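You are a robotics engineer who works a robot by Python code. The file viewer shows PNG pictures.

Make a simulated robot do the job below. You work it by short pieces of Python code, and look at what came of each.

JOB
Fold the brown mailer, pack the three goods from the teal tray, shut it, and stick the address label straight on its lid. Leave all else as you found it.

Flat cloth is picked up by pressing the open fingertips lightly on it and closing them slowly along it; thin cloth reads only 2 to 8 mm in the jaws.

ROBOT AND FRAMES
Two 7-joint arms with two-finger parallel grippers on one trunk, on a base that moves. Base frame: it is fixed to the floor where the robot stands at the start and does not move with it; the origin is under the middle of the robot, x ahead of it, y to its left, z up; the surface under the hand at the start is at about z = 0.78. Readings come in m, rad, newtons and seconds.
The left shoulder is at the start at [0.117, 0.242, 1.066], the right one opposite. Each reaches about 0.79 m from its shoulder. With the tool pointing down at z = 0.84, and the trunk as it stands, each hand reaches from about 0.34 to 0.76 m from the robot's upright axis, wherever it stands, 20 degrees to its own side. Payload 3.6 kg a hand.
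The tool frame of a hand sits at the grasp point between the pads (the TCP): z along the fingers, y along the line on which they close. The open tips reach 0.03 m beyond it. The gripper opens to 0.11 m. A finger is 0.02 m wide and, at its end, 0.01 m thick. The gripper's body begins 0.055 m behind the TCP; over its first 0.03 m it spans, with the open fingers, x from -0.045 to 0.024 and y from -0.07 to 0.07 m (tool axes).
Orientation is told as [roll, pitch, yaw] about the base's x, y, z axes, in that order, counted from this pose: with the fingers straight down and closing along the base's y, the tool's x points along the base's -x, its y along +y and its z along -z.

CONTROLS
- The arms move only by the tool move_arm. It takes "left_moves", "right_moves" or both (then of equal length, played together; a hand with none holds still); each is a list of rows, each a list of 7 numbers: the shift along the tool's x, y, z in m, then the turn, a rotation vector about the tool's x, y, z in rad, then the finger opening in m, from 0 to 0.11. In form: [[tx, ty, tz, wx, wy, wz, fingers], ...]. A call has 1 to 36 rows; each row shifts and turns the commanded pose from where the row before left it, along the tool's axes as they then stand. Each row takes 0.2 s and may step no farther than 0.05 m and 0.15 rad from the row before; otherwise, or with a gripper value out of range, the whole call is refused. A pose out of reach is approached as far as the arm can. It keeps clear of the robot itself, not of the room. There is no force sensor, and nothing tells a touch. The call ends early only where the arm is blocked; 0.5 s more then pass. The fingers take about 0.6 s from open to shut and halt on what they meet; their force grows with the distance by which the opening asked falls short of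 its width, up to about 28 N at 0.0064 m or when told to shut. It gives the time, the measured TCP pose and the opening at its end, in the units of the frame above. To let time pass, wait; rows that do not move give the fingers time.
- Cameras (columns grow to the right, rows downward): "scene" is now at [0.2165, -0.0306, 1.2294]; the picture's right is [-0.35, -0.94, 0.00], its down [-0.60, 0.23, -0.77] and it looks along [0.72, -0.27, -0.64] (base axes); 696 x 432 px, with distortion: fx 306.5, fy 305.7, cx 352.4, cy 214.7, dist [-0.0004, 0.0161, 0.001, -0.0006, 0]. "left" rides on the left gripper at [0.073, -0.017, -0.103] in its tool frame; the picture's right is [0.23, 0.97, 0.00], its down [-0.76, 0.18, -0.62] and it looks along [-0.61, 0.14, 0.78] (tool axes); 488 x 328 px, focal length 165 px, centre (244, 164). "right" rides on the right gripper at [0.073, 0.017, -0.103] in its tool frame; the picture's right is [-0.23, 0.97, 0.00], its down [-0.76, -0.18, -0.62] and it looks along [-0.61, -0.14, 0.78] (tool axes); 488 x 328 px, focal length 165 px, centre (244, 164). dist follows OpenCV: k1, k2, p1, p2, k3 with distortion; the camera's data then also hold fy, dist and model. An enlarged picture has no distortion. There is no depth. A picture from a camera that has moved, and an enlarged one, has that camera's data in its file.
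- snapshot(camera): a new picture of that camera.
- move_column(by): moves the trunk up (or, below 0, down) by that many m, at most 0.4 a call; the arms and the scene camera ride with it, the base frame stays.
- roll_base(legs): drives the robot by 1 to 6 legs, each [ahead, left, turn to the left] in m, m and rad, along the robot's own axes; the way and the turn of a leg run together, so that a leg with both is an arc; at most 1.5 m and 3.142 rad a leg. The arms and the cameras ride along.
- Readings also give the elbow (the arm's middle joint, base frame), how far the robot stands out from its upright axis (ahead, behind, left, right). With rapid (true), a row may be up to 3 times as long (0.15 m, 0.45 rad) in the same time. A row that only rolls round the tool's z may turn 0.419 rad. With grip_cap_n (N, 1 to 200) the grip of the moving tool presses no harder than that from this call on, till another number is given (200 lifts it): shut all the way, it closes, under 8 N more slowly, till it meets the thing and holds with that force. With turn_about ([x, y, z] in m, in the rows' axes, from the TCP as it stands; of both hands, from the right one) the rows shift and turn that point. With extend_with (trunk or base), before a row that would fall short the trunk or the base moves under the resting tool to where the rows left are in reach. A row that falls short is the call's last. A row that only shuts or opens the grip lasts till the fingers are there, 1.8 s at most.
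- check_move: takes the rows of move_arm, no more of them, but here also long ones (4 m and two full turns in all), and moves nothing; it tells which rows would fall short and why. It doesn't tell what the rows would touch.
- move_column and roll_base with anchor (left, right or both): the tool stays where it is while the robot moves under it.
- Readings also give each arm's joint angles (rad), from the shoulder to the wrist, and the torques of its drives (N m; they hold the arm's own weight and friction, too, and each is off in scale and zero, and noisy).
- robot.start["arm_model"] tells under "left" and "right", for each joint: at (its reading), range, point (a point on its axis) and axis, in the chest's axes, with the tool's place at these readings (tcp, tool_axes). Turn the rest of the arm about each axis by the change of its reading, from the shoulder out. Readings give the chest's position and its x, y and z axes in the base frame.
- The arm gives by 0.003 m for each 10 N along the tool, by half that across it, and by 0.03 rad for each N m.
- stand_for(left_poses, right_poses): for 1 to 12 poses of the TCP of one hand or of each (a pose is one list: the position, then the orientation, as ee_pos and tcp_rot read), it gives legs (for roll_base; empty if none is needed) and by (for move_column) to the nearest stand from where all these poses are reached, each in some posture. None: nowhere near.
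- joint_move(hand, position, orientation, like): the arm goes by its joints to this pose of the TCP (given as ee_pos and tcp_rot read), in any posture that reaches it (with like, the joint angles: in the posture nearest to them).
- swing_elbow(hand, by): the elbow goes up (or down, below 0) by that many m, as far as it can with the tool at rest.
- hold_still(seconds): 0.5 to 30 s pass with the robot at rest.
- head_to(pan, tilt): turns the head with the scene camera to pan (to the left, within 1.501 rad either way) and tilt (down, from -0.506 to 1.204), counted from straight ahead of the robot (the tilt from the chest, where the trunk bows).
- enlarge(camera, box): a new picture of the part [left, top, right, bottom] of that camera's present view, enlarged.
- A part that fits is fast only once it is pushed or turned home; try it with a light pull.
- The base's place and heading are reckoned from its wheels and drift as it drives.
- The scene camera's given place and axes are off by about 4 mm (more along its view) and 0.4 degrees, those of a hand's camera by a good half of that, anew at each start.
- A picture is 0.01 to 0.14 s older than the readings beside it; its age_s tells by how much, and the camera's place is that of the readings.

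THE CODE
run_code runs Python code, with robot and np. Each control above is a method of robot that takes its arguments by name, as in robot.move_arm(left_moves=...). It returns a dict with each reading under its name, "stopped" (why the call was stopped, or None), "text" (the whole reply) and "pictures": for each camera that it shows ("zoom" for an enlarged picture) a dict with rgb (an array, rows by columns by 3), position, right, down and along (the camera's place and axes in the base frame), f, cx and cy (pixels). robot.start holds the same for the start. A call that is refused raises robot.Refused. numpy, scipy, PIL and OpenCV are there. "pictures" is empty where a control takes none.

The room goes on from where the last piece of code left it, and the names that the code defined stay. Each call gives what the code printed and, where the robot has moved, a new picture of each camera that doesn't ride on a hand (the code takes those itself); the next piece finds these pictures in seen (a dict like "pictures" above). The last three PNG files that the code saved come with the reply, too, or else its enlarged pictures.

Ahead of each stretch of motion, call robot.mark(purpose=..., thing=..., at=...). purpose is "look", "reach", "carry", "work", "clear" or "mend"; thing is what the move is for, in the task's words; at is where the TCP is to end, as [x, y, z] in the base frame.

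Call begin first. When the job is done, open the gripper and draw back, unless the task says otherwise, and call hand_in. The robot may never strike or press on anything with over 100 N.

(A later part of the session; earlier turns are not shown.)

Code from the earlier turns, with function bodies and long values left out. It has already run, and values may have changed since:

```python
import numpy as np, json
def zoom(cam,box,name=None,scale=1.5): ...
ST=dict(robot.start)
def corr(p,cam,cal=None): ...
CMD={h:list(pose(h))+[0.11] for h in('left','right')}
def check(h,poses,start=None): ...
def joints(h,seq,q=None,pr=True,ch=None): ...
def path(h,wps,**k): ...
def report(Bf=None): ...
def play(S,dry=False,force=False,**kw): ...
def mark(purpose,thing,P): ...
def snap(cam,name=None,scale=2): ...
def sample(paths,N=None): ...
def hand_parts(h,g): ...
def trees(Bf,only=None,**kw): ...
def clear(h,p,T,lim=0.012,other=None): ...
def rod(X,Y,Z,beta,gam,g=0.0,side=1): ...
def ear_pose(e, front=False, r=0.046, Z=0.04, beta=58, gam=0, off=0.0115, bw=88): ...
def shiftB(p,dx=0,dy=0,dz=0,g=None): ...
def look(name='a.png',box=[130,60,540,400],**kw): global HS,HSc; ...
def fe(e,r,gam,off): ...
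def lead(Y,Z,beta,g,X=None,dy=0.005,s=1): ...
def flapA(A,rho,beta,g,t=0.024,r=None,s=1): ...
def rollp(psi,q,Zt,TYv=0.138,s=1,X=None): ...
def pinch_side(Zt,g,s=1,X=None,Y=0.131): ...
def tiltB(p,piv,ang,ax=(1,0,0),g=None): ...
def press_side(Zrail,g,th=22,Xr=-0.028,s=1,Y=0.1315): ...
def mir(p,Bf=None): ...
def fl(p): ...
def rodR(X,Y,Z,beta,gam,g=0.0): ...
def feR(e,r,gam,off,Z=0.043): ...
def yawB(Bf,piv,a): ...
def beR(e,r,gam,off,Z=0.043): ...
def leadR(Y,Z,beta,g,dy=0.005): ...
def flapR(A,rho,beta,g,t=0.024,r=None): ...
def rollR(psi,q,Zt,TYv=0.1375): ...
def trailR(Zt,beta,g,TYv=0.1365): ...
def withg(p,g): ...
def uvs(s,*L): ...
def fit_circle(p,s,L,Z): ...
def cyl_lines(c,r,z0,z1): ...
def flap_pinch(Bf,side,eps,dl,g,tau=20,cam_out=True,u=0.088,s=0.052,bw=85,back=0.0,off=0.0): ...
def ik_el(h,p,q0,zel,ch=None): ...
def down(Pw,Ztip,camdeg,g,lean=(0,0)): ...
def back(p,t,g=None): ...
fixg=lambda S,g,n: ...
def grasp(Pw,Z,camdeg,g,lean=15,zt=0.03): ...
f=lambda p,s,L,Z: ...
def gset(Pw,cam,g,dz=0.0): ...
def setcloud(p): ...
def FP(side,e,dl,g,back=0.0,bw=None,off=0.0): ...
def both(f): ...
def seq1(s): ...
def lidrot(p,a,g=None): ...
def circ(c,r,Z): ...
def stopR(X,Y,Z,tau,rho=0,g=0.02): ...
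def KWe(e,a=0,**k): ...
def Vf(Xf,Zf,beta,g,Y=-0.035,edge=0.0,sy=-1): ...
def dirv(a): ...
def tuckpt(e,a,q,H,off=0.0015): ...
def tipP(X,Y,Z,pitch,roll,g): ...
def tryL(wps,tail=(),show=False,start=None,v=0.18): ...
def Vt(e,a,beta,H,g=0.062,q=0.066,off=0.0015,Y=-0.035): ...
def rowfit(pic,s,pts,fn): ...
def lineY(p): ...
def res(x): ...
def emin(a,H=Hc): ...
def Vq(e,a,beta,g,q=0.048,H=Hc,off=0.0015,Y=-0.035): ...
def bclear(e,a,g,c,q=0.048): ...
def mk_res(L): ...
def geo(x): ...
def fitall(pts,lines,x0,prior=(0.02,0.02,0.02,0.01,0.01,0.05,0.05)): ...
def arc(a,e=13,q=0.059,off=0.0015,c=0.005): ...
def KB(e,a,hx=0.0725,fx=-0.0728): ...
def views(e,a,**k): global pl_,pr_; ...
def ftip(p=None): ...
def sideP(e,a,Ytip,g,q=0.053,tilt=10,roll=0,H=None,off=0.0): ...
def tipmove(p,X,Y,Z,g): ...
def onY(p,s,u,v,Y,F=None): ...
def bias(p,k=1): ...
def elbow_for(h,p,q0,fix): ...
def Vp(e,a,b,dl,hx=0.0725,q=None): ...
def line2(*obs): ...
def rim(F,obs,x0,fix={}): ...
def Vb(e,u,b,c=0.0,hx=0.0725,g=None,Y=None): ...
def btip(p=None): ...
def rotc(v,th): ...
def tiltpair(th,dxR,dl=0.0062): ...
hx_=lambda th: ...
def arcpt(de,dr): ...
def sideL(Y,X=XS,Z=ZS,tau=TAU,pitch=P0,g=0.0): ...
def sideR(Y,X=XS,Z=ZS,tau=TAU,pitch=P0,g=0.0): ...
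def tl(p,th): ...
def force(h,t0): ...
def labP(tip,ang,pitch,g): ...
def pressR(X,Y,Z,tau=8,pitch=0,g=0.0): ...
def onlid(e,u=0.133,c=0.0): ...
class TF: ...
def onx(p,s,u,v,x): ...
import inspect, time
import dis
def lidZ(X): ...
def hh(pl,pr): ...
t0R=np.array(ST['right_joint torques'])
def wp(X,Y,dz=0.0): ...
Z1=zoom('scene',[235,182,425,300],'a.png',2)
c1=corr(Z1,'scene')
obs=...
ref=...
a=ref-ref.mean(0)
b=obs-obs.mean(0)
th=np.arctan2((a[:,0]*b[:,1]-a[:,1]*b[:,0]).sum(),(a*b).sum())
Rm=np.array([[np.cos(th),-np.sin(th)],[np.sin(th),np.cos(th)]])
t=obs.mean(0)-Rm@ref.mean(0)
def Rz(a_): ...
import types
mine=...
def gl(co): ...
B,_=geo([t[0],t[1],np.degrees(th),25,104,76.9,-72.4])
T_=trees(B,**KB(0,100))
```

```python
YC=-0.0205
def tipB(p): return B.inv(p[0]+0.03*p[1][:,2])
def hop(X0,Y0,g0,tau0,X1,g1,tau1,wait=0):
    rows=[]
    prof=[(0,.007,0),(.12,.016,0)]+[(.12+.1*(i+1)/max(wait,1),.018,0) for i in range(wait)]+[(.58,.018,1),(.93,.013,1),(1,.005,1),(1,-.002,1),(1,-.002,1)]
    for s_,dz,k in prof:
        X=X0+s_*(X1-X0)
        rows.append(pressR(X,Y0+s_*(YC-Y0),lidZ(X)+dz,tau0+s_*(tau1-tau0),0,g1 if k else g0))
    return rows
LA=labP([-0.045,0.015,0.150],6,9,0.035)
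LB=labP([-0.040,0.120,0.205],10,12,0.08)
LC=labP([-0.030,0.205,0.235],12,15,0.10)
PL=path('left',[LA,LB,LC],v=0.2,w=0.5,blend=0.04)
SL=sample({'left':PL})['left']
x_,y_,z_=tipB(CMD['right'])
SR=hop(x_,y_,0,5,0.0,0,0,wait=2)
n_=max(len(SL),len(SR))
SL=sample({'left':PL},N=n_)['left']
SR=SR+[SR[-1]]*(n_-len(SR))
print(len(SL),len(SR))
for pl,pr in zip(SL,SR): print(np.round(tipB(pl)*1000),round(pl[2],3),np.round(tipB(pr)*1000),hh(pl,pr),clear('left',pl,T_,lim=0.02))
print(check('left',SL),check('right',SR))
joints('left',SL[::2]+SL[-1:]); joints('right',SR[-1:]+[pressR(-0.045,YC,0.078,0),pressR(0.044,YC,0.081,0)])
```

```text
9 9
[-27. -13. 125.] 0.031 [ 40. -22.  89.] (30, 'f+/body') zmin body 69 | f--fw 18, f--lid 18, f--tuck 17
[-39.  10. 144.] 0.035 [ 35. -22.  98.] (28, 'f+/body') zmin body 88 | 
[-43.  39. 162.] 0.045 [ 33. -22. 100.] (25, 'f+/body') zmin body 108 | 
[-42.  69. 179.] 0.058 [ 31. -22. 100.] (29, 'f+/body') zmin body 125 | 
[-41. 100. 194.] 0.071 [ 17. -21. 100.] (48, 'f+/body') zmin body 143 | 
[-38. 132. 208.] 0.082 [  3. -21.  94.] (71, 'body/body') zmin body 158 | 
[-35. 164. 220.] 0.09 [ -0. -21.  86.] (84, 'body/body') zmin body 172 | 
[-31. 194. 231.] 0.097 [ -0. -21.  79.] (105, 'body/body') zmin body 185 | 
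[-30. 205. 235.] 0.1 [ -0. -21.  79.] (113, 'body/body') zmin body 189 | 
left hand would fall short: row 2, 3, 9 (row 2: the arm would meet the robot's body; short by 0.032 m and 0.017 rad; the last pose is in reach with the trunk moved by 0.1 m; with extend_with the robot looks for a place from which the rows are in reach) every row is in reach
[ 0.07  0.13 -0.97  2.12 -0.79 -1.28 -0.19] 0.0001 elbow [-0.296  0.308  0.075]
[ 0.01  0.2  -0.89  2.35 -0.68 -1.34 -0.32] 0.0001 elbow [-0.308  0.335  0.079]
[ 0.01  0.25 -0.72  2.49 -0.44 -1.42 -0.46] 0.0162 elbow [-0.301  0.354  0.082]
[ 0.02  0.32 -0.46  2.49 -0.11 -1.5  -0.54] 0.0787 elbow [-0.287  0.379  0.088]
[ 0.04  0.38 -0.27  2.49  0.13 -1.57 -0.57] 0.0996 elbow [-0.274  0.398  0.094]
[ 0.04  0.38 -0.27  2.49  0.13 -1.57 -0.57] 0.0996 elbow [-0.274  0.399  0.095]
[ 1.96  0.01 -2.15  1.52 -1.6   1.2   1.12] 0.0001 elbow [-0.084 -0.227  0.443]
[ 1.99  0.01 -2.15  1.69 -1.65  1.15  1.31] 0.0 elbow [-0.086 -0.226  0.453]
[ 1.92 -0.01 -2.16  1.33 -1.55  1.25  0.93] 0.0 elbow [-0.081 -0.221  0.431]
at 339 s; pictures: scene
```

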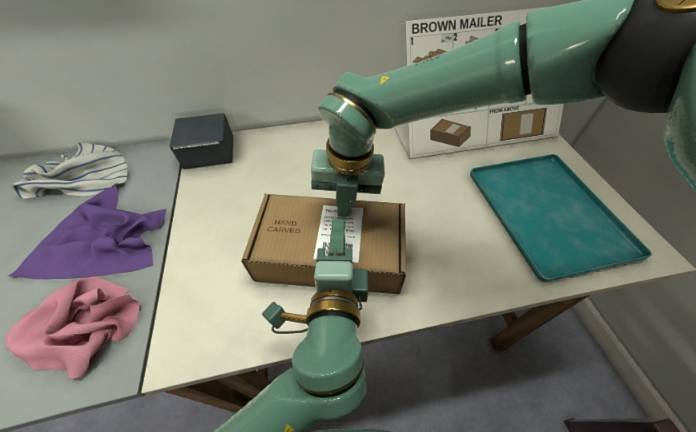

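```python
opts={
 'A':[labP([-0.024,0.035,0.135],7,10,0.03),labP([-0.005,0.125,0.170],10,14,0.07),labP([0.05,0.25,0.215],14,20,0.10)],
 'B':[labP([-0.022,0.05,0.132],6,12,0.03),labP([0.005,0.14,0.165],8,18,0.07),labP([0.04,0.26,0.20],10,28,0.10)],
}
res={}
for k_,w_ in opts.items():
    PL=path('left',w_,v=0.2,w=0.5,blend=0.04)
    SL=sample({'left':PL})['left']
    SR=hop(x_,y_,0,5,0.0,0,0,wait=2)
    n_=max(len(SL),len(SR))
    SL=sample({'left':PL},N=n_)['left']
    SR=SR+[SR[-1]]*(n_-len(SR))
    res[k_]=(SL,SR)
    print(k_,len(SL))
    for pl,pr in zip(SL,SR): print(np.round(tipB(pl)*1000),round(pl[2],3),np.round(tipB(pr)*1000),hh(pl,pr),clear('left',pl,T_,lim=0.02))
    print(check('left',SL))
    joints('left',SL[::2]+SL[-1:])
```

```text
A 9
[-22.  -7. 122.] 0.03 [ 40. -22.  89.] (31, 'f+/body') zmin body 67 | f--fw 17, f--lid 16, f--tuck 16
[-22.  30. 134.] 0.032 [ 35. -22.  98.] (28, 'f+/body') zmin body 80 | 
[-17.  66. 147.] 0.044 [ 33. -22. 100.] (18, 'f+/body') zmin body 95 | 
[-10. 102. 161.] 0.059 [ 31. -22. 100.] (49, 'f+/body') zmin body 112 | 
[  1. 137. 174.] 0.072 [ 17. -21. 100.] (48, 'body/body') zmin body 128 | 
[ 15. 171. 186.] 0.081 [  3. -21.  94.] (56, 'box/body') zmin body 143 | 
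[ 30. 204. 199.] 0.089 [ -0. -21.  86.] (70, 'box/body') zmin body 158 | 
[ 44. 237. 210.] 0.097 [ -0. -21.  79.] (94, 'box/body') zmin body 172 | 
[ 50. 250. 215.] 0.1 [ -0. -21.  79.] (105, 'box/body') zmin body 178 | 
every row is in reach
[ 0.08  0.14 -0.95  2.12 -0.78 -1.28 -0.19] 0.0 elbow [-0.294  0.311  0.076]
[ 0.05  0.23 -0.78  2.31 -0.57 -1.31 -0.33] 0.0002 elbow [-0.293  0.344  0.079]
[ 0.09  0.29 -0.55  2.43 -0.23 -1.39 -0.47] 0.0 elbow [-0.271  0.364  0.084]
[ 0.19  0.35 -0.31  2.43  0.13 -1.5  -0.56] 0.0 elbow [-0.232  0.378  0.093]
[ 0.29  0.39 -0.17  2.38  0.35 -1.56 -0.61] 0.0002 elbow [-0.202  0.388  0.103]
[ 0.29  0.39 -0.17  2.38  0.35 -1.56 -0.61] 0.0002 elbow [-0.202  0.388  0.103]
B 9
[-22.  -6. 121.] 0.03 [ 40. -22.  89.] (32, 'f+/body') zmin body 66 | f--fw 16, f--lid 15, f--tuck 15
[-21.  31. 129.] 0.031 [ 35. -22.  98.] (34, 'f+/body') zmin body 77 | 
[-16.  69. 139.] 0.039 [ 33. -22. 100.] (27, 'f+/body') zmin body 91 | 
[ -6. 104. 152.] 0.054 [ 31. -22. 100.] (50, 'body/body') zmin body 107 | 
[  5. 140. 164.] 0.068 [ 17. -21. 100.] (49, 'body/body') zmin body 124 | 
[ 15. 175. 175.] 0.079 [  3. -21.  94.] (62, 'box/body') zmin body 140 | 
[ 26. 211. 186.] 0.088 [ -0. -21.  86.] (85, 'box/body') zmin body 156 | 
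[ 36. 246. 196.] 0.096 [ -0. -21.  79.] (114, 'box/body') zmin body 172 | 
[ 40. 260. 200.] 0.1 [ -0. -21.  79.] (126, 'box/body') zmin body 178 | 
every row is in reach
[ 0.08  0.14 -0.94  2.12 -0.77 -1.27 -0.2 ] 0.0 elbow [-0.293  0.312  0.076]
[ 0.05  0.25 -0.76  2.32 -0.5  -1.29 -0.36] 0.0 elbow [-0.291  0.351  0.081]
[ 0.1   0.32 -0.51  2.43 -0.09 -1.41 -0.51] 0.0 elbow [-0.264  0.372  0.087]
[ 0.21  0.39 -0.24  2.44  0.36 -1.58 -0.59] 0.0001 elbow [-0.225  0.392  0.099]
[ 0.3   0.45 -0.08  2.39  0.64 -1.69 -0.63] 0.0002 elbow [-0.196  0.406  0.112]
[ 0.3   0.45 -0.08  2.39  0.64 -1.69 -0.63] 0.0002 elbow [-0.196  0.406  0.112]
at 339 s; pictures: scene
```

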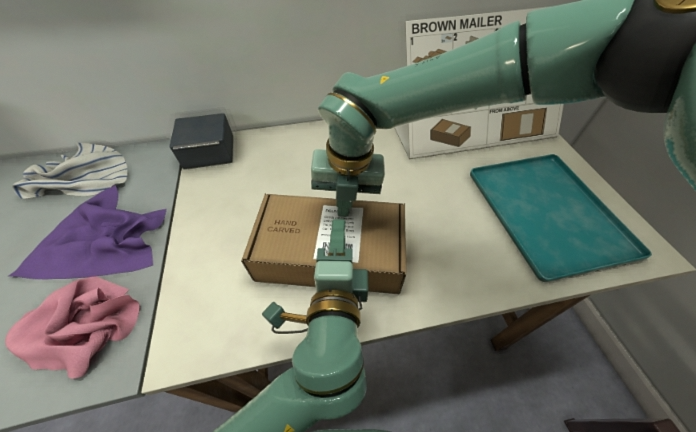

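```python
SL,SR=res['B']
mark('work','address label',SR[-1][0])
r=play({'left':SL,'right':SR})
report(B)
print('F',force('right',t0R))
Z1=zoom('scene',[235,182,425,300],'a.png',2)
```

```text
9 rows, t= 341.5
left tcp [138.8 247.5 214.1] err mm [-1.2 -1.   0. ] mrad [  7. -12.   3.] g 0.1001 q [ 0.3   0.53 -0.13  2.4   0.63 -1.68 -0.54] elb [-0.19  0.43  0.12]
right tcp [ 44.1  -9.6 111.2] err mm [-0.3  1.1  2. ] mrad [ 4. -8. -4.] g 0.0 q [ 1.98  0.01 -2.17  1.53 -1.58  1.18  1.14] elb [-0.08 -0.22  0.45]
left tcp [ 13.1 254.  214.1] err mm [-0.8 -1.4  0. ] mrad [10. -9.  3.] g 0.1001 q [ 0.3   0.53 -0.13  2.4   0.63 -1.68 -0.54] elb [-0.36  0.33  0.12]
right tcp [ -0.6 -19.6 111.2] err mm [-0.6  0.9  2. ] mrad [ 6. -6. -4.] g 0.0 q [ 1.98  0.01 -2.17  1.53 -1.58  1.18  1.14] elb [-0.06 -0.26  0.45]
F [ -1.1   3.3 -15.2]
at 342 s; pictures: scene, a.png
```

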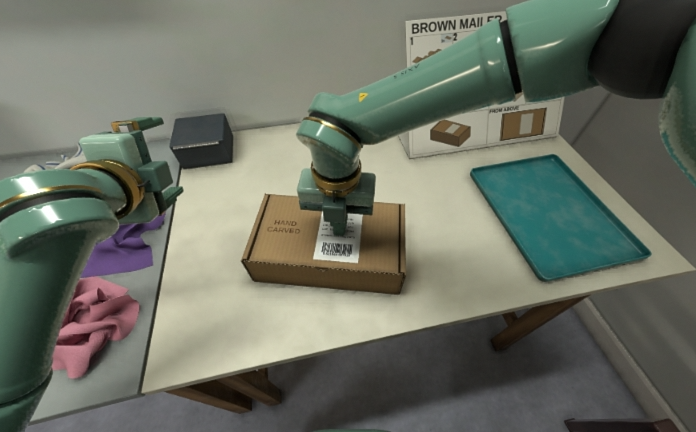

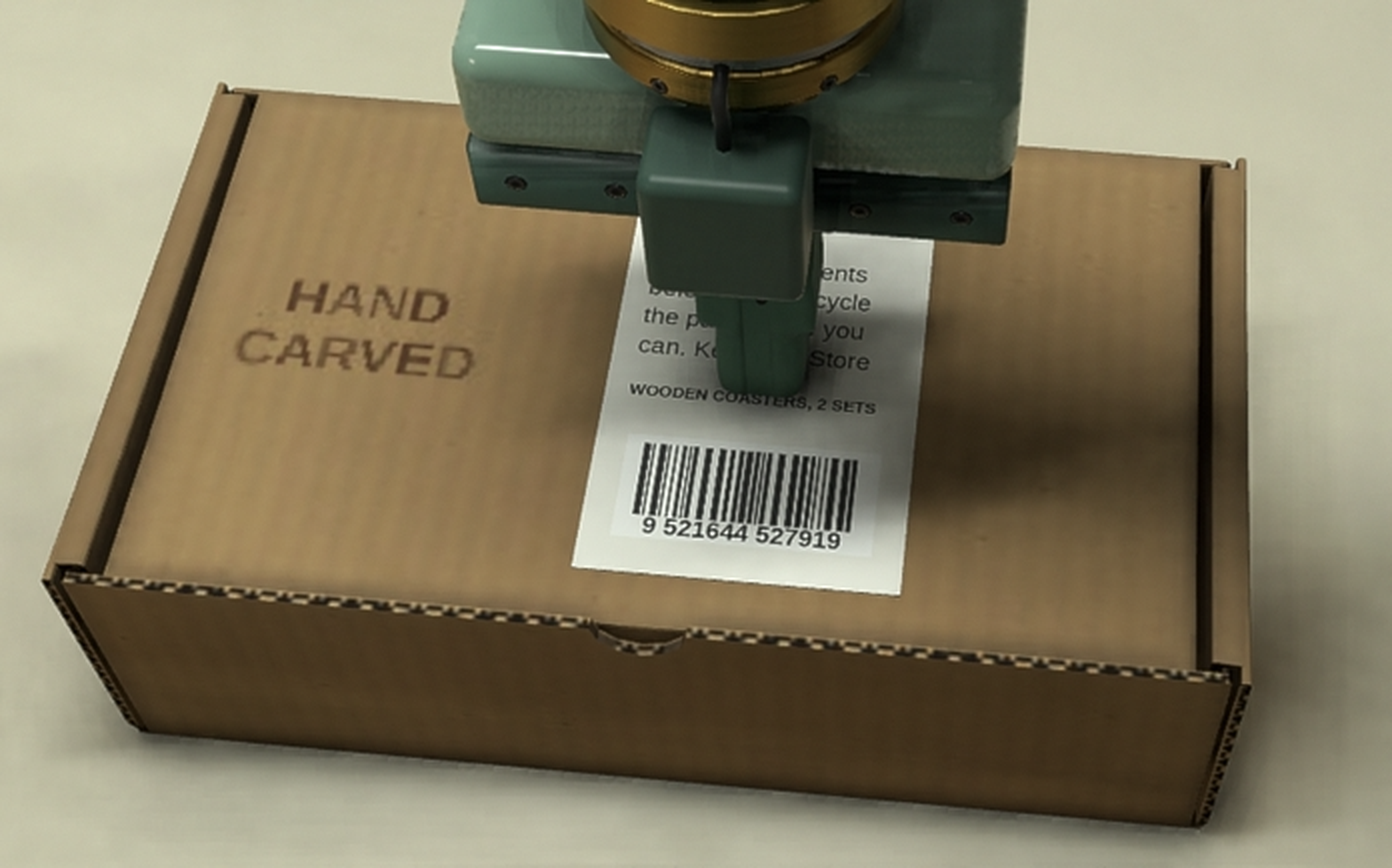

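```python
steps=[(-0.038,0.0),(-0.045,0.046),(0.0,0.046),(0.043,0.046)]
Xp,gp=0.0,0.0
for i_,(X1_,g1_) in enumerate(steps):
    SR=hop(Xp,YC,gp,0,X1_,g1_,0)
    mark('work','address label',SR[-1][0])
    r=play({'right':SR})
    pz=B.inv(np.array(ST['right_ee_pos']))
    F_now=force('right',t0R)
    print(X1_,g1_,'tip z',round(pz[2]*1000-30,1),'g',ST['right_gripper_width'],'F',F_now,ST['stopped'])
    if i_>0: Zq=zoom('scene',[235,182,425,300],['a.png','b.png','c.png'][i_-1],1.5)
    Xp,gp=X1_,g1_
    if ST['stopped'] or abs(F_now[2])>35: break
report(B)
```

```text
7 rows, t= 343.0
left tcp [138.6 247.2 214. ] err mm [-1.5 -1.3 -0.1] mrad [  4. -14.   2.] g 0.1001 q [ 0.3   0.53 -0.13  2.4   0.62 -1.68 -0.54] elb [-0.19  0.43  0.13]
right tcp [  6.5   2.4 109.7] err mm [-1.7  1.7  1.7] mrad [ 5. -6. -2.] g 0.0 q [ 2.    0.01 -2.16  1.68 -1.63  1.14  1.3 ] elb [-0.08 -0.23  0.46]
-0.038 0.0 tip z 79.7 g 0.0 F [ -3.7   2.6 -14.1] None
7 rows, t= 344.5
left tcp [136.8 248.9 213.9] err mm [-3.3  0.4 -0.2] mrad [  4. -14.   2.] g 0.1001 q [ 0.29  0.53 -0.13  2.4   0.62 -1.66 -0.54] elb [-0.19  0.43  0.13]
right tcp [  2.2   4.8 110.7] err mm [0.7 2.1 2.9] mrad [-1. -2. -2.] g 0.0464 q [ 2.01 -0.01 -2.17  1.7  -1.62  1.12  1.32] elb [-0.09 -0.22  0.46]
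-0.045 0.046 tip z 80.7 g 0.0464 F [ -1.7   2.6 -14.2] None
7 rows, t= 346.0
left tcp [136.9 248.9 214. ] err mm [-3.2  0.4 -0.1] mrad [  4. -14.   2.] g 0.1001 q [ 0.29  0.53 -0.13  2.4   0.62 -1.67 -0.54] elb [-0.19  0.43  0.13]
right tcp [ 42.4  -8.2 112.1] err mm [-2.1  2.5  2.9] mrad [-1. -4. -2.] g 0.0462 q [ 1.98 -0.   -2.18  1.52 -1.57  1.17  1.13] elb [-0.08 -0.22  0.45]
0.0 0.046 tip z 82.1 g 0.0462 F [ -2.3   1.7 -13.2] None
7 rows, t= 347.5
left tcp [136.8 248.8 214.1] err mm [-3.3  0.3  0. ] mrad [  4. -14.   2.] g 0.1001 q [ 0.29  0.53 -0.13  2.4   0.62 -1.67 -0.54] elb [-0.19  0.43  0.13]
right tcp [ 84.  -21.4 112.8] err mm [-1.5  2.1  2.3] mrad [-1. -2. -2.] g 0.0465 q [ 1.94 -0.02 -2.18  1.34 -1.52  1.23  0.94] elb [-0.08 -0.22  0.44]
0.043 0.046 tip z 82.8 g 0.0465 F [  0.9   2.5 -13.7] None
left tcp [ 10.7 254.7 214.1] err mm [-3.2 -0.7  0. ] mrad [  8. -12.   2.] g 0.1001 q [ 0.29  0.53 -0.13  2.4   0.62 -1.67 -0.54] elb [-0.36  0.33  0.13]
right tcp [ 41.  -19.  112.8] err mm [-2.   1.5  2.3] mrad [-0. -2. -2.] g 0.0465 q [ 1.94 -0.02 -2.18  1.34 -1.52  1.23  0.94] elb [-0.06 -0.26  0.44]
at 348 s; pictures: scene, a.png, b.png, c.png
```

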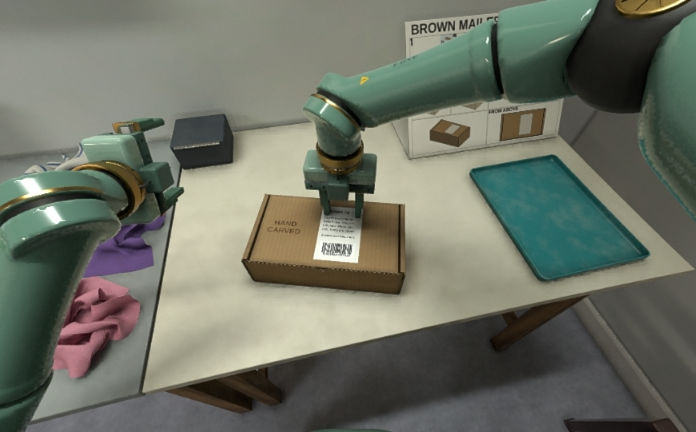

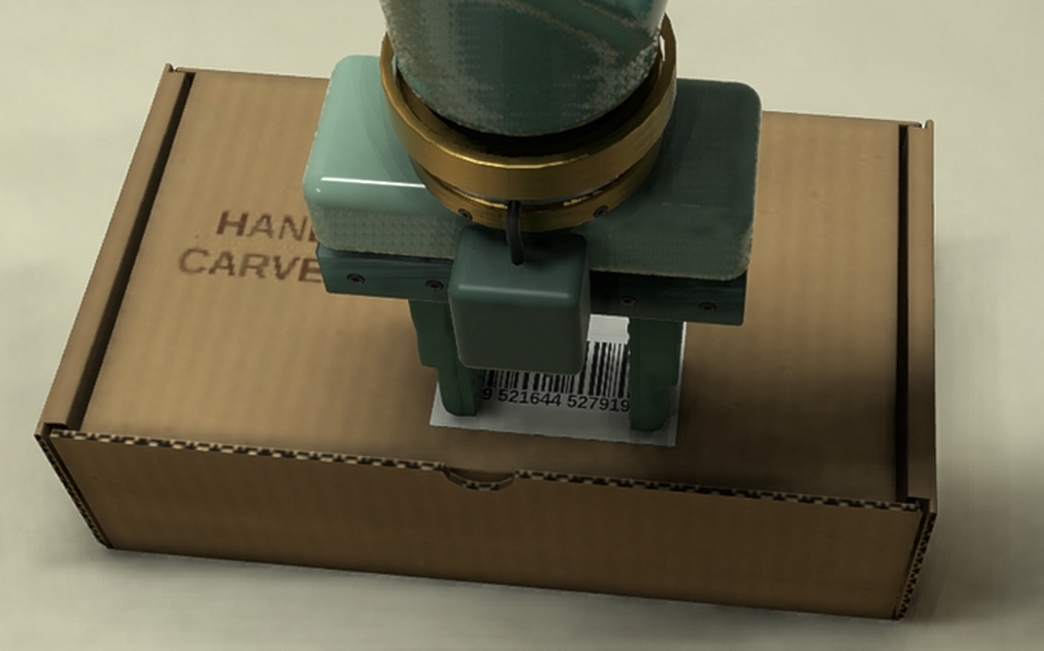

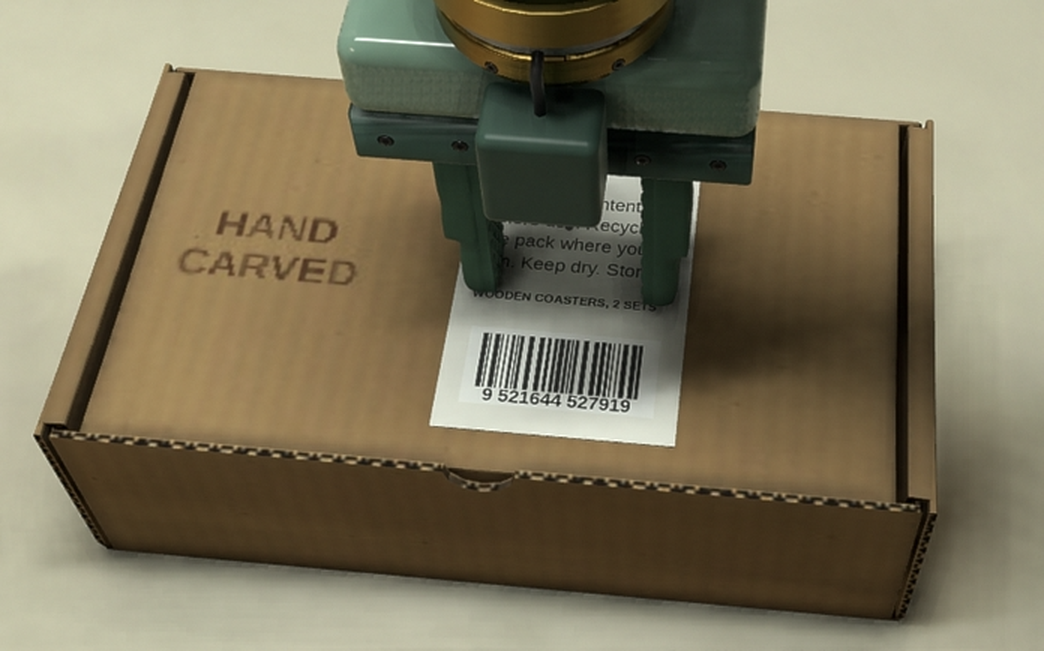

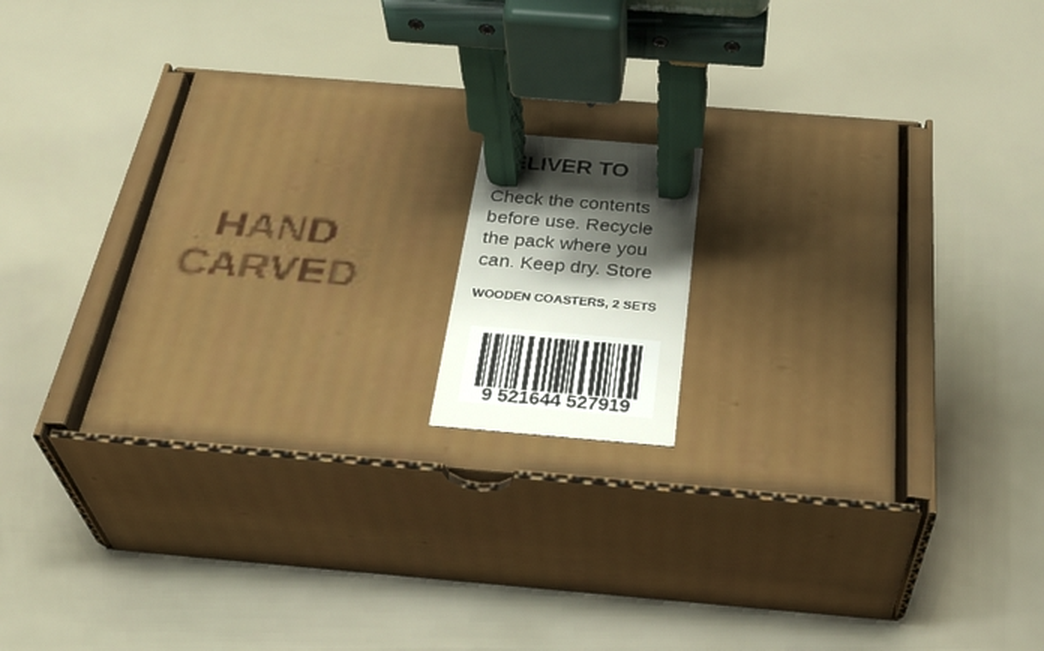

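```python
w_=[pressR(0.043,YC,0.108,0,0,0.046),pressR(0.035,-0.08,0.17,8,0,0.08),pressR(0.015,-0.20,0.215,18,0,0.10)]
PR=path('right',w_,v=0.18,w=0.5,blend=0.02)
SR=sample({'right':PR})['right']
ok=check('right',SR); print(ok)
for p_ in SR: print(np.round(tipB(p_)*1000),round(p_[2],3),clear('right',p_,T_,lim=0.02))
joints('right',SR[::3]+SR[-1:])
if ok=='every row is in reach':
    mark('clear','brown mailer',w_[-1][0])
    r=play({'right':SR})
    report(B)
    Z1=zoom('scene',[235,182,425,300],'a.png',2)
    R1=snap('right','b.png',2)
    S1=snap('scene','c.png',2)
```

```text
every row is in reach
[ 43. -20.  92.] 0.046 zmin body 177 | f+-lid 12, f--lid 12
[ 41. -32. 120.] 0.052 zmin body 203 | 
[ 39. -54. 142.] 0.065 zmin body 222 | 
[ 35. -76. 164.] 0.077 zmin body 240 | 
[  31. -103.  179.] 0.084 zmin body 250 | 
[  26. -133.  190.] 0.089 zmin body 258 | 
[  21. -162.  201.] 0.094 zmin body 265 | 
[  17. -189.  211.] 0.098 zmin body 272 | 
[  15. -200.  215.] 0.1 zmin body 274 | 
[ 1.96 -0.01 -2.18  1.34 -1.51  1.24  0.92] 0.0001 elbow [-0.083 -0.219  0.444]
[ 2.16  0.26 -2.17  1.65 -1.41  1.15  0.91] 0.0 elbow [-0.121 -0.298  0.503]
[ 2.26  0.64 -2.18  1.9  -1.42  1.13  0.8 ] 0.0 elbow [-0.192 -0.394  0.51 ]
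[ 2.3   0.8  -2.18  1.96 -1.42  1.17  0.7 ] 0.0001 elbow [-0.231 -0.428  0.502]
9 rows, t= 350.1
left tcp [139.3 248.5 214.5] err mm [-0.8 -0.1  0.4] mrad [  8. -11.   1.] g 0.1001 q [ 0.3   0.53 -0.13  2.4   0.62 -1.68 -0.54] elb [-0.19  0.43  0.12]
right tcp [   1.2 -194.7  240.5] err mm [-1.2  0.7 -3. ] mrad [4. 1. 5.] g 0.0999 q [ 2.28  0.82 -2.14  1.98 -1.45  1.2   0.7 ] elb [-0.23 -0.43  0.49]
left tcp [ 13.2 255.1 214.5] err mm [-0.7 -0.3  0.4] mrad [11. -8.  1.] g 0.1001 q [ 0.3   0.53 -0.13  2.4   0.62 -1.68 -0.54] elb [-0.36  0.33  0.12]
right tcp [  13.6 -209.   240.5] err mm [-1.4  0.3 -3. ] mrad [4. 2. 5.] g 0.0999 q [ 2.28  0.82 -2.14  1.98 -1.45  1.2   0.7 ] elb [-0.14 -0.51  0.49]
at 350 s; pictures: scene, a.png, b.png, c.png
```

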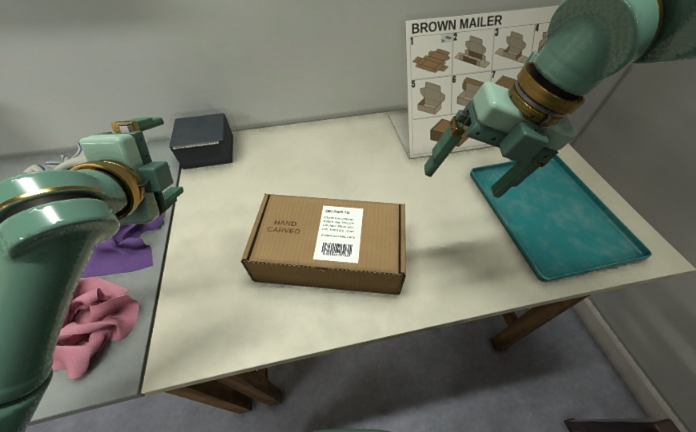

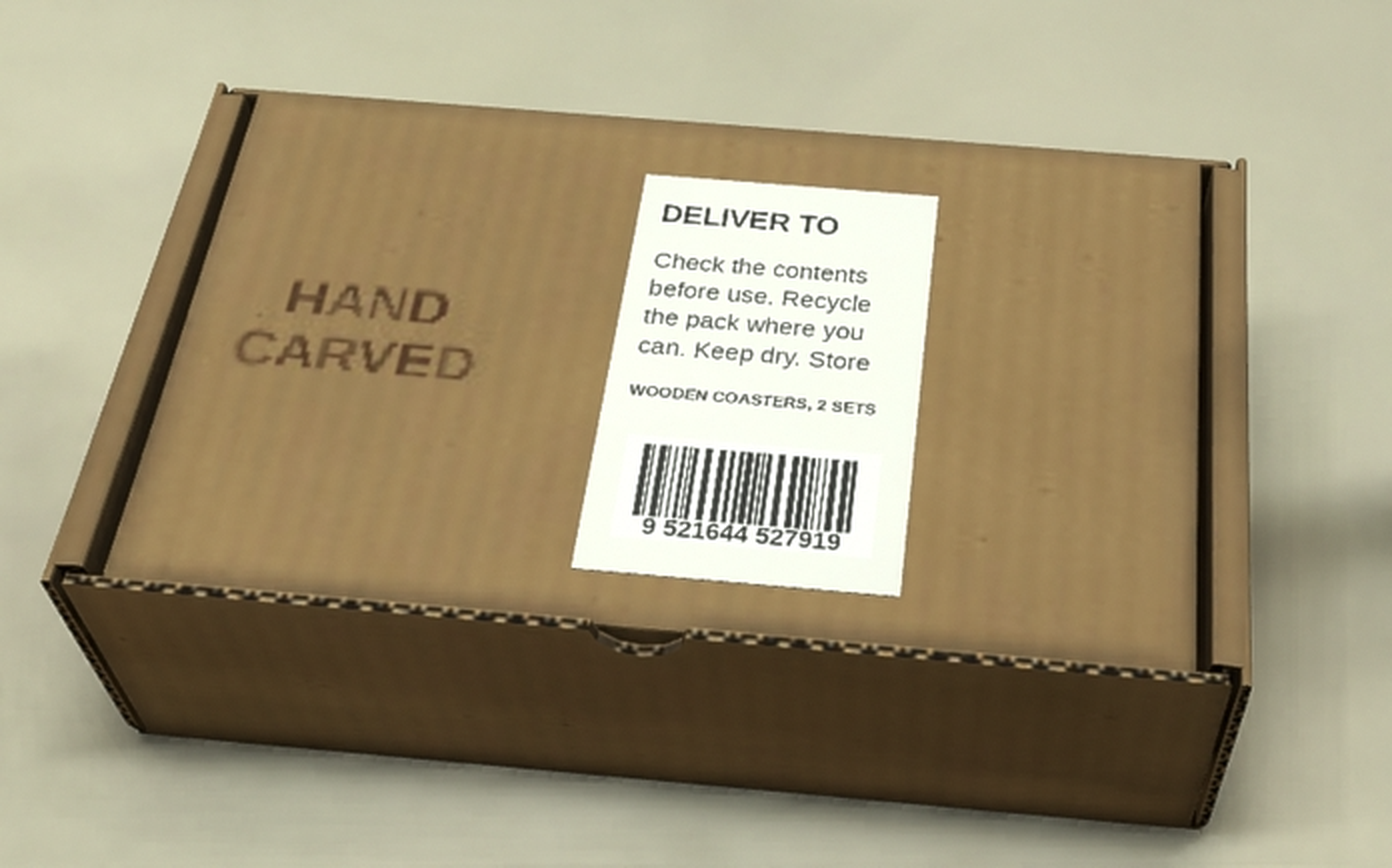

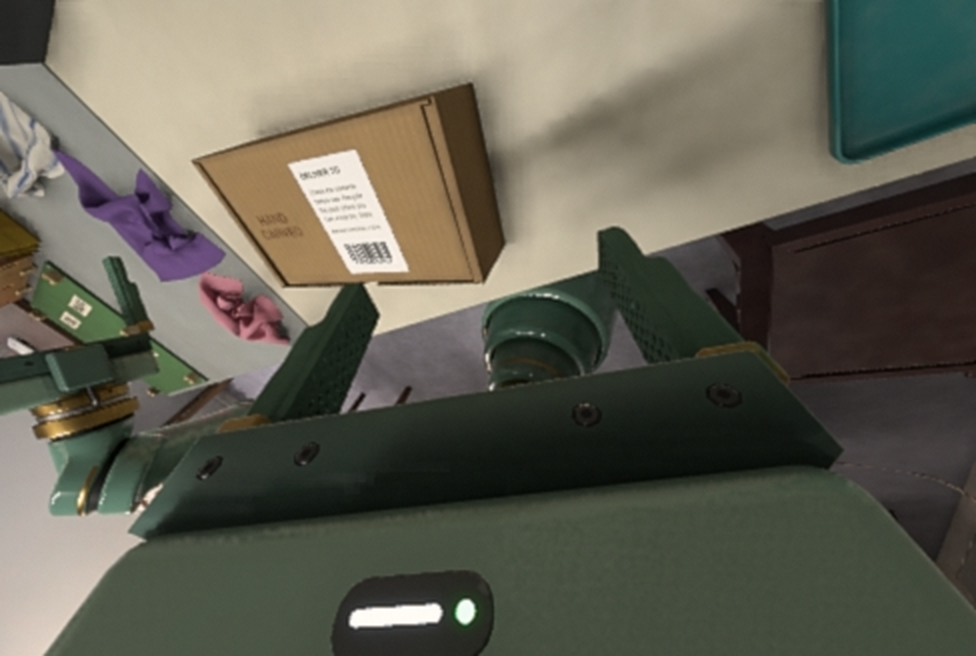

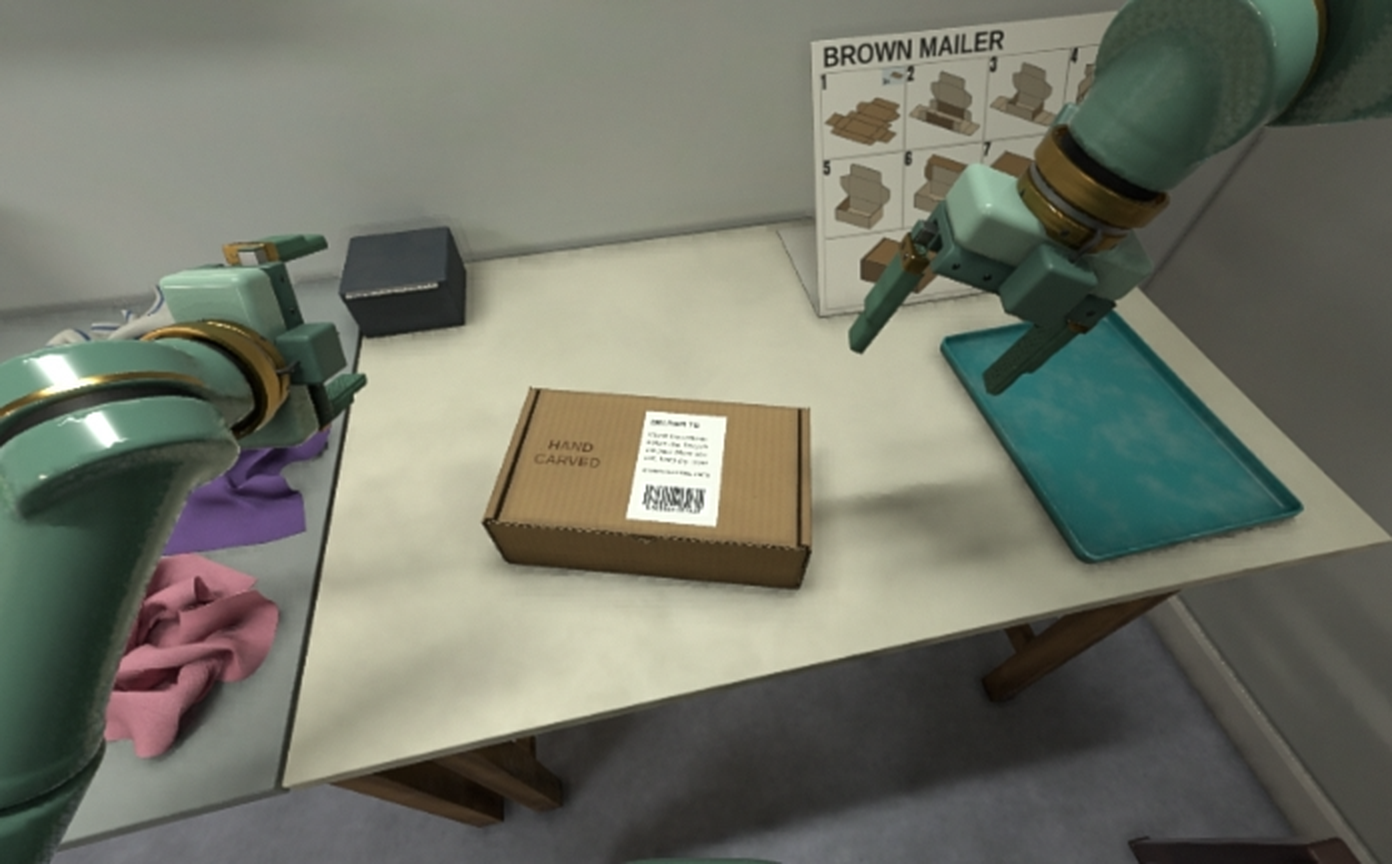

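```python
time.sleep(3.5)
Z9=zoom('scene',[235,182,425,300],'a.png',2)
print('mean diff',np.abs(Z9['rgb'].astype(float)-Z1['rgb']).mean())
c9=corr(Z9,'scene')
lab=np.array(f(c9,2,[(646,174),(938,196)],0.083)+f(c9,2,[(571,568),(901,596)],0.0797))
lid=np.array(f(c9,2,[(258,95),(1200,165)],0.0835)+f(c9,2,[(104,573),(1197,669)],0.079))
print(lab,lid)
ang=lambda q:[np.degrees(np.arctan2(q[0,1]-q[2,1],q[0,0]-q[2,0])),np.degrees(np.arctan2(q[1,1]-q[3,1],q[1,0]-q[3,0])),-np.degrees(np.arctan2(q[0,0]-q[1,0],q[0,1]-q[1,1])),-np.degrees(np.arctan2(q[2,0]-q[3,0],q[2,1]-q[3,1]))]
print(np.round(ang(lab),2),np.round(ang(lid),2),np.mean(ang(lab))-np.mean(ang(lid)))
Rq=zoom('right',[85,30,265,155],'b.png',2)
from PIL import Image
p0=robot.start['pictures']['scene']['rgb']
Image.fromarray(p0).resize((1392,864),Image.BICUBIC).save('c.png')
```

```text
mean diff 0.8089676359976694
[[ 55.1  18. ]
 [ 54.9 -58. ]
 [-59.2  18.6]
 [-59.4 -57.7]] [[  71.8  124.8]
 [  71.1 -125.2]
 [ -70.   125.5]
 [ -71.1 -125.1]]
[-0.3  -0.15 -0.15 -0.15] [-0.28 -0.04 -0.16 -0.25] -0.004262886054965054
at 350 s; pictures: a.png, b.png, c.png
```

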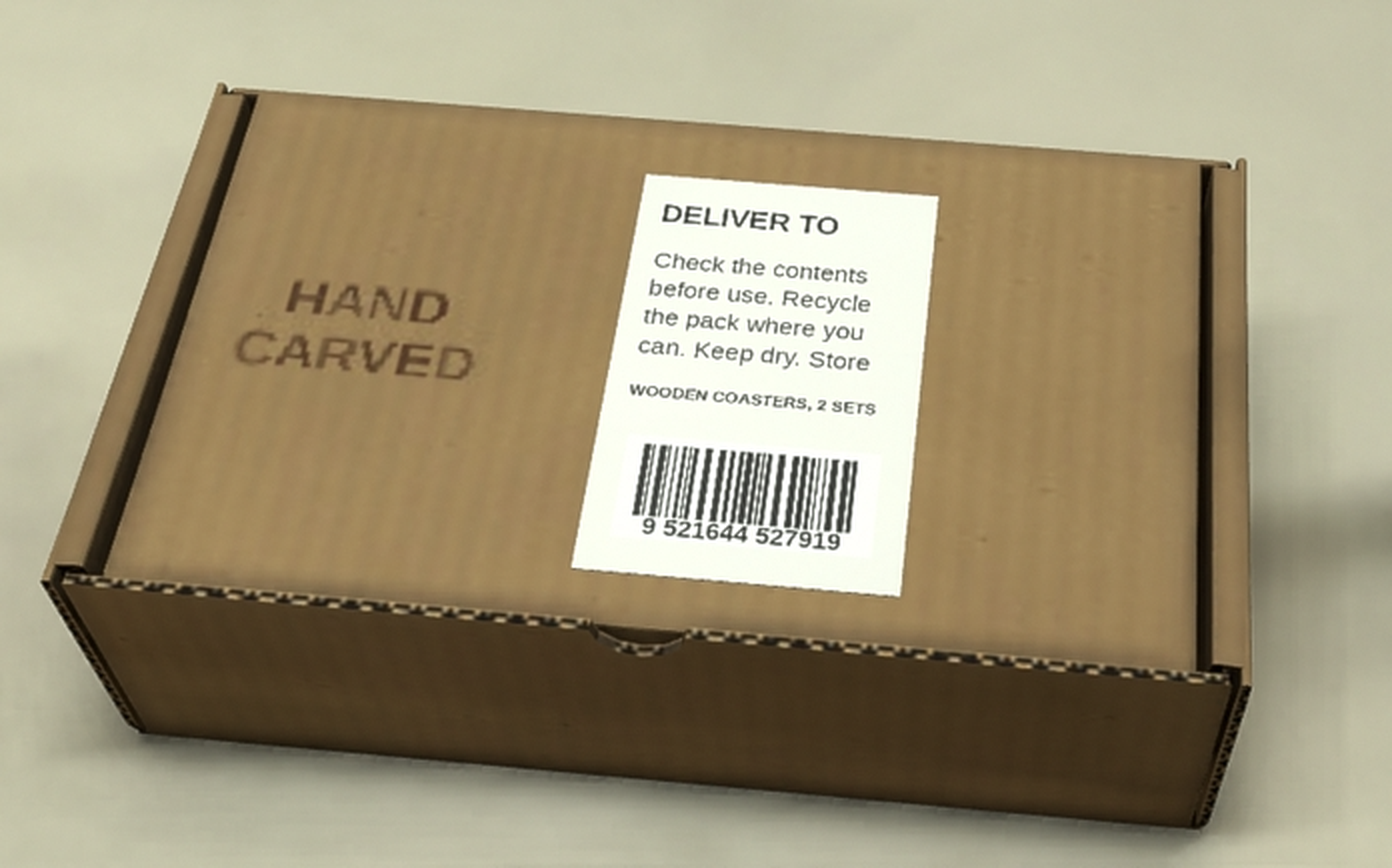

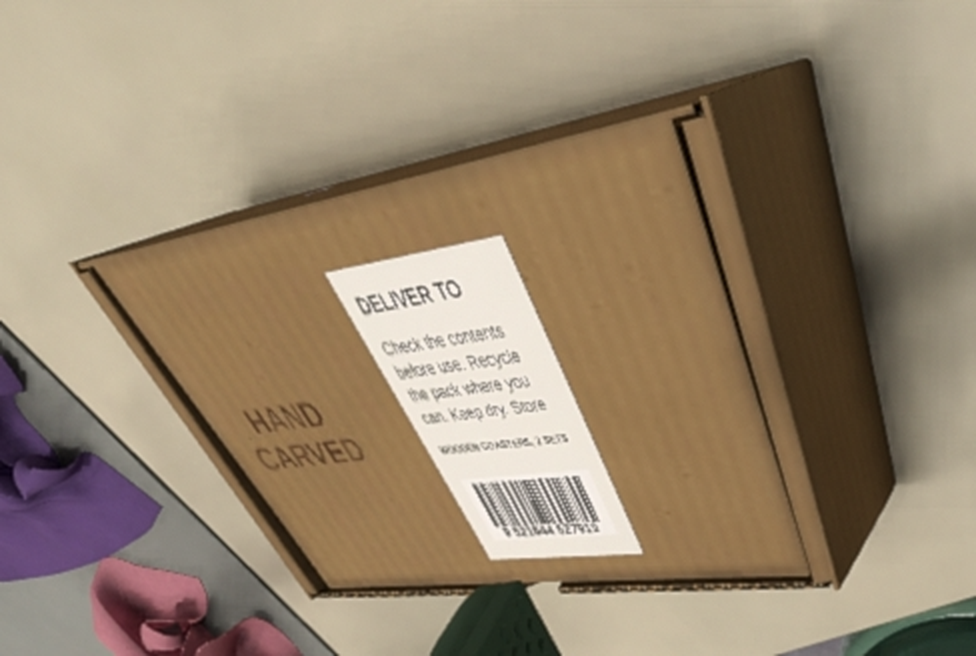

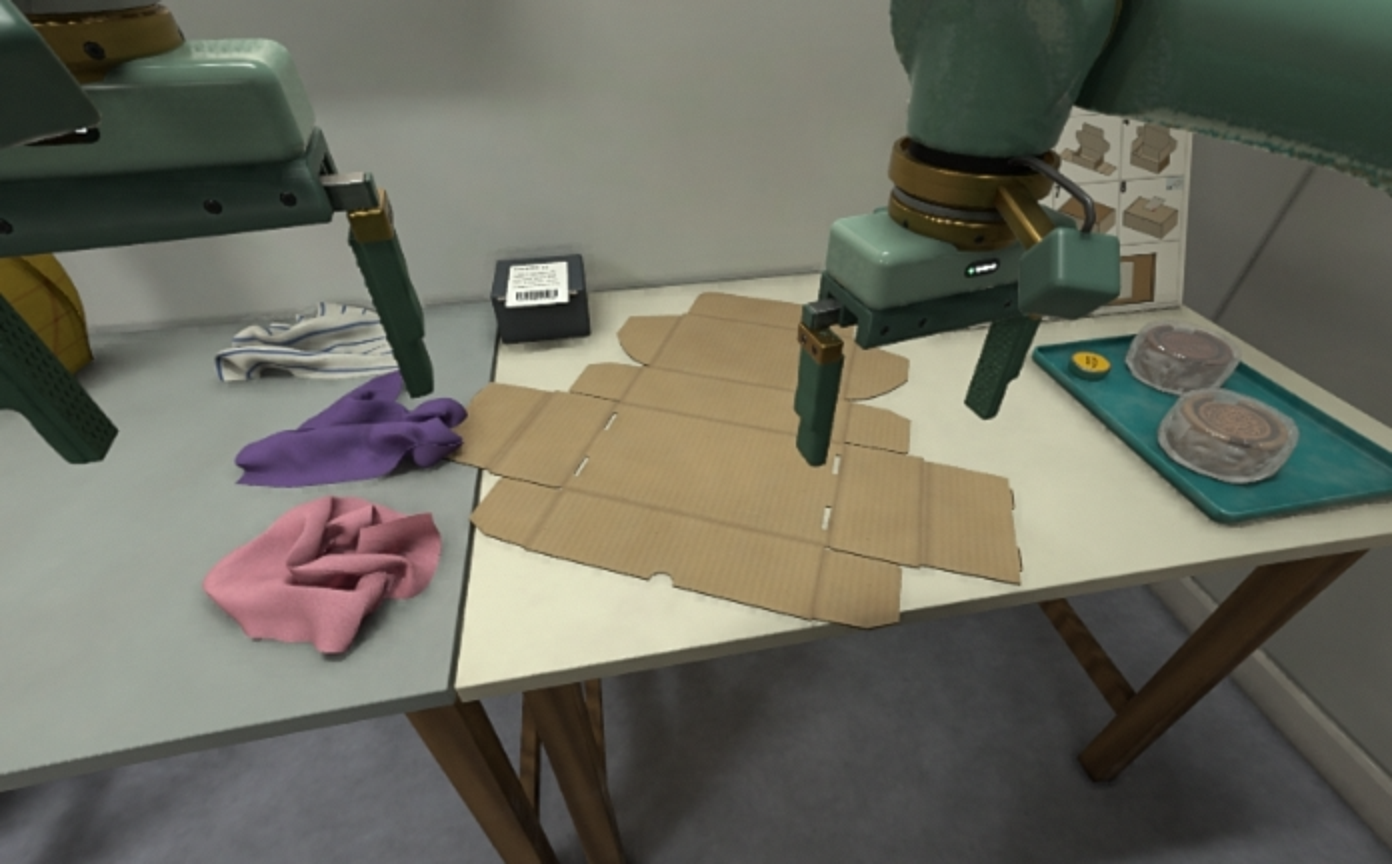

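Request:
hand_in()

```text
Handed in.
```

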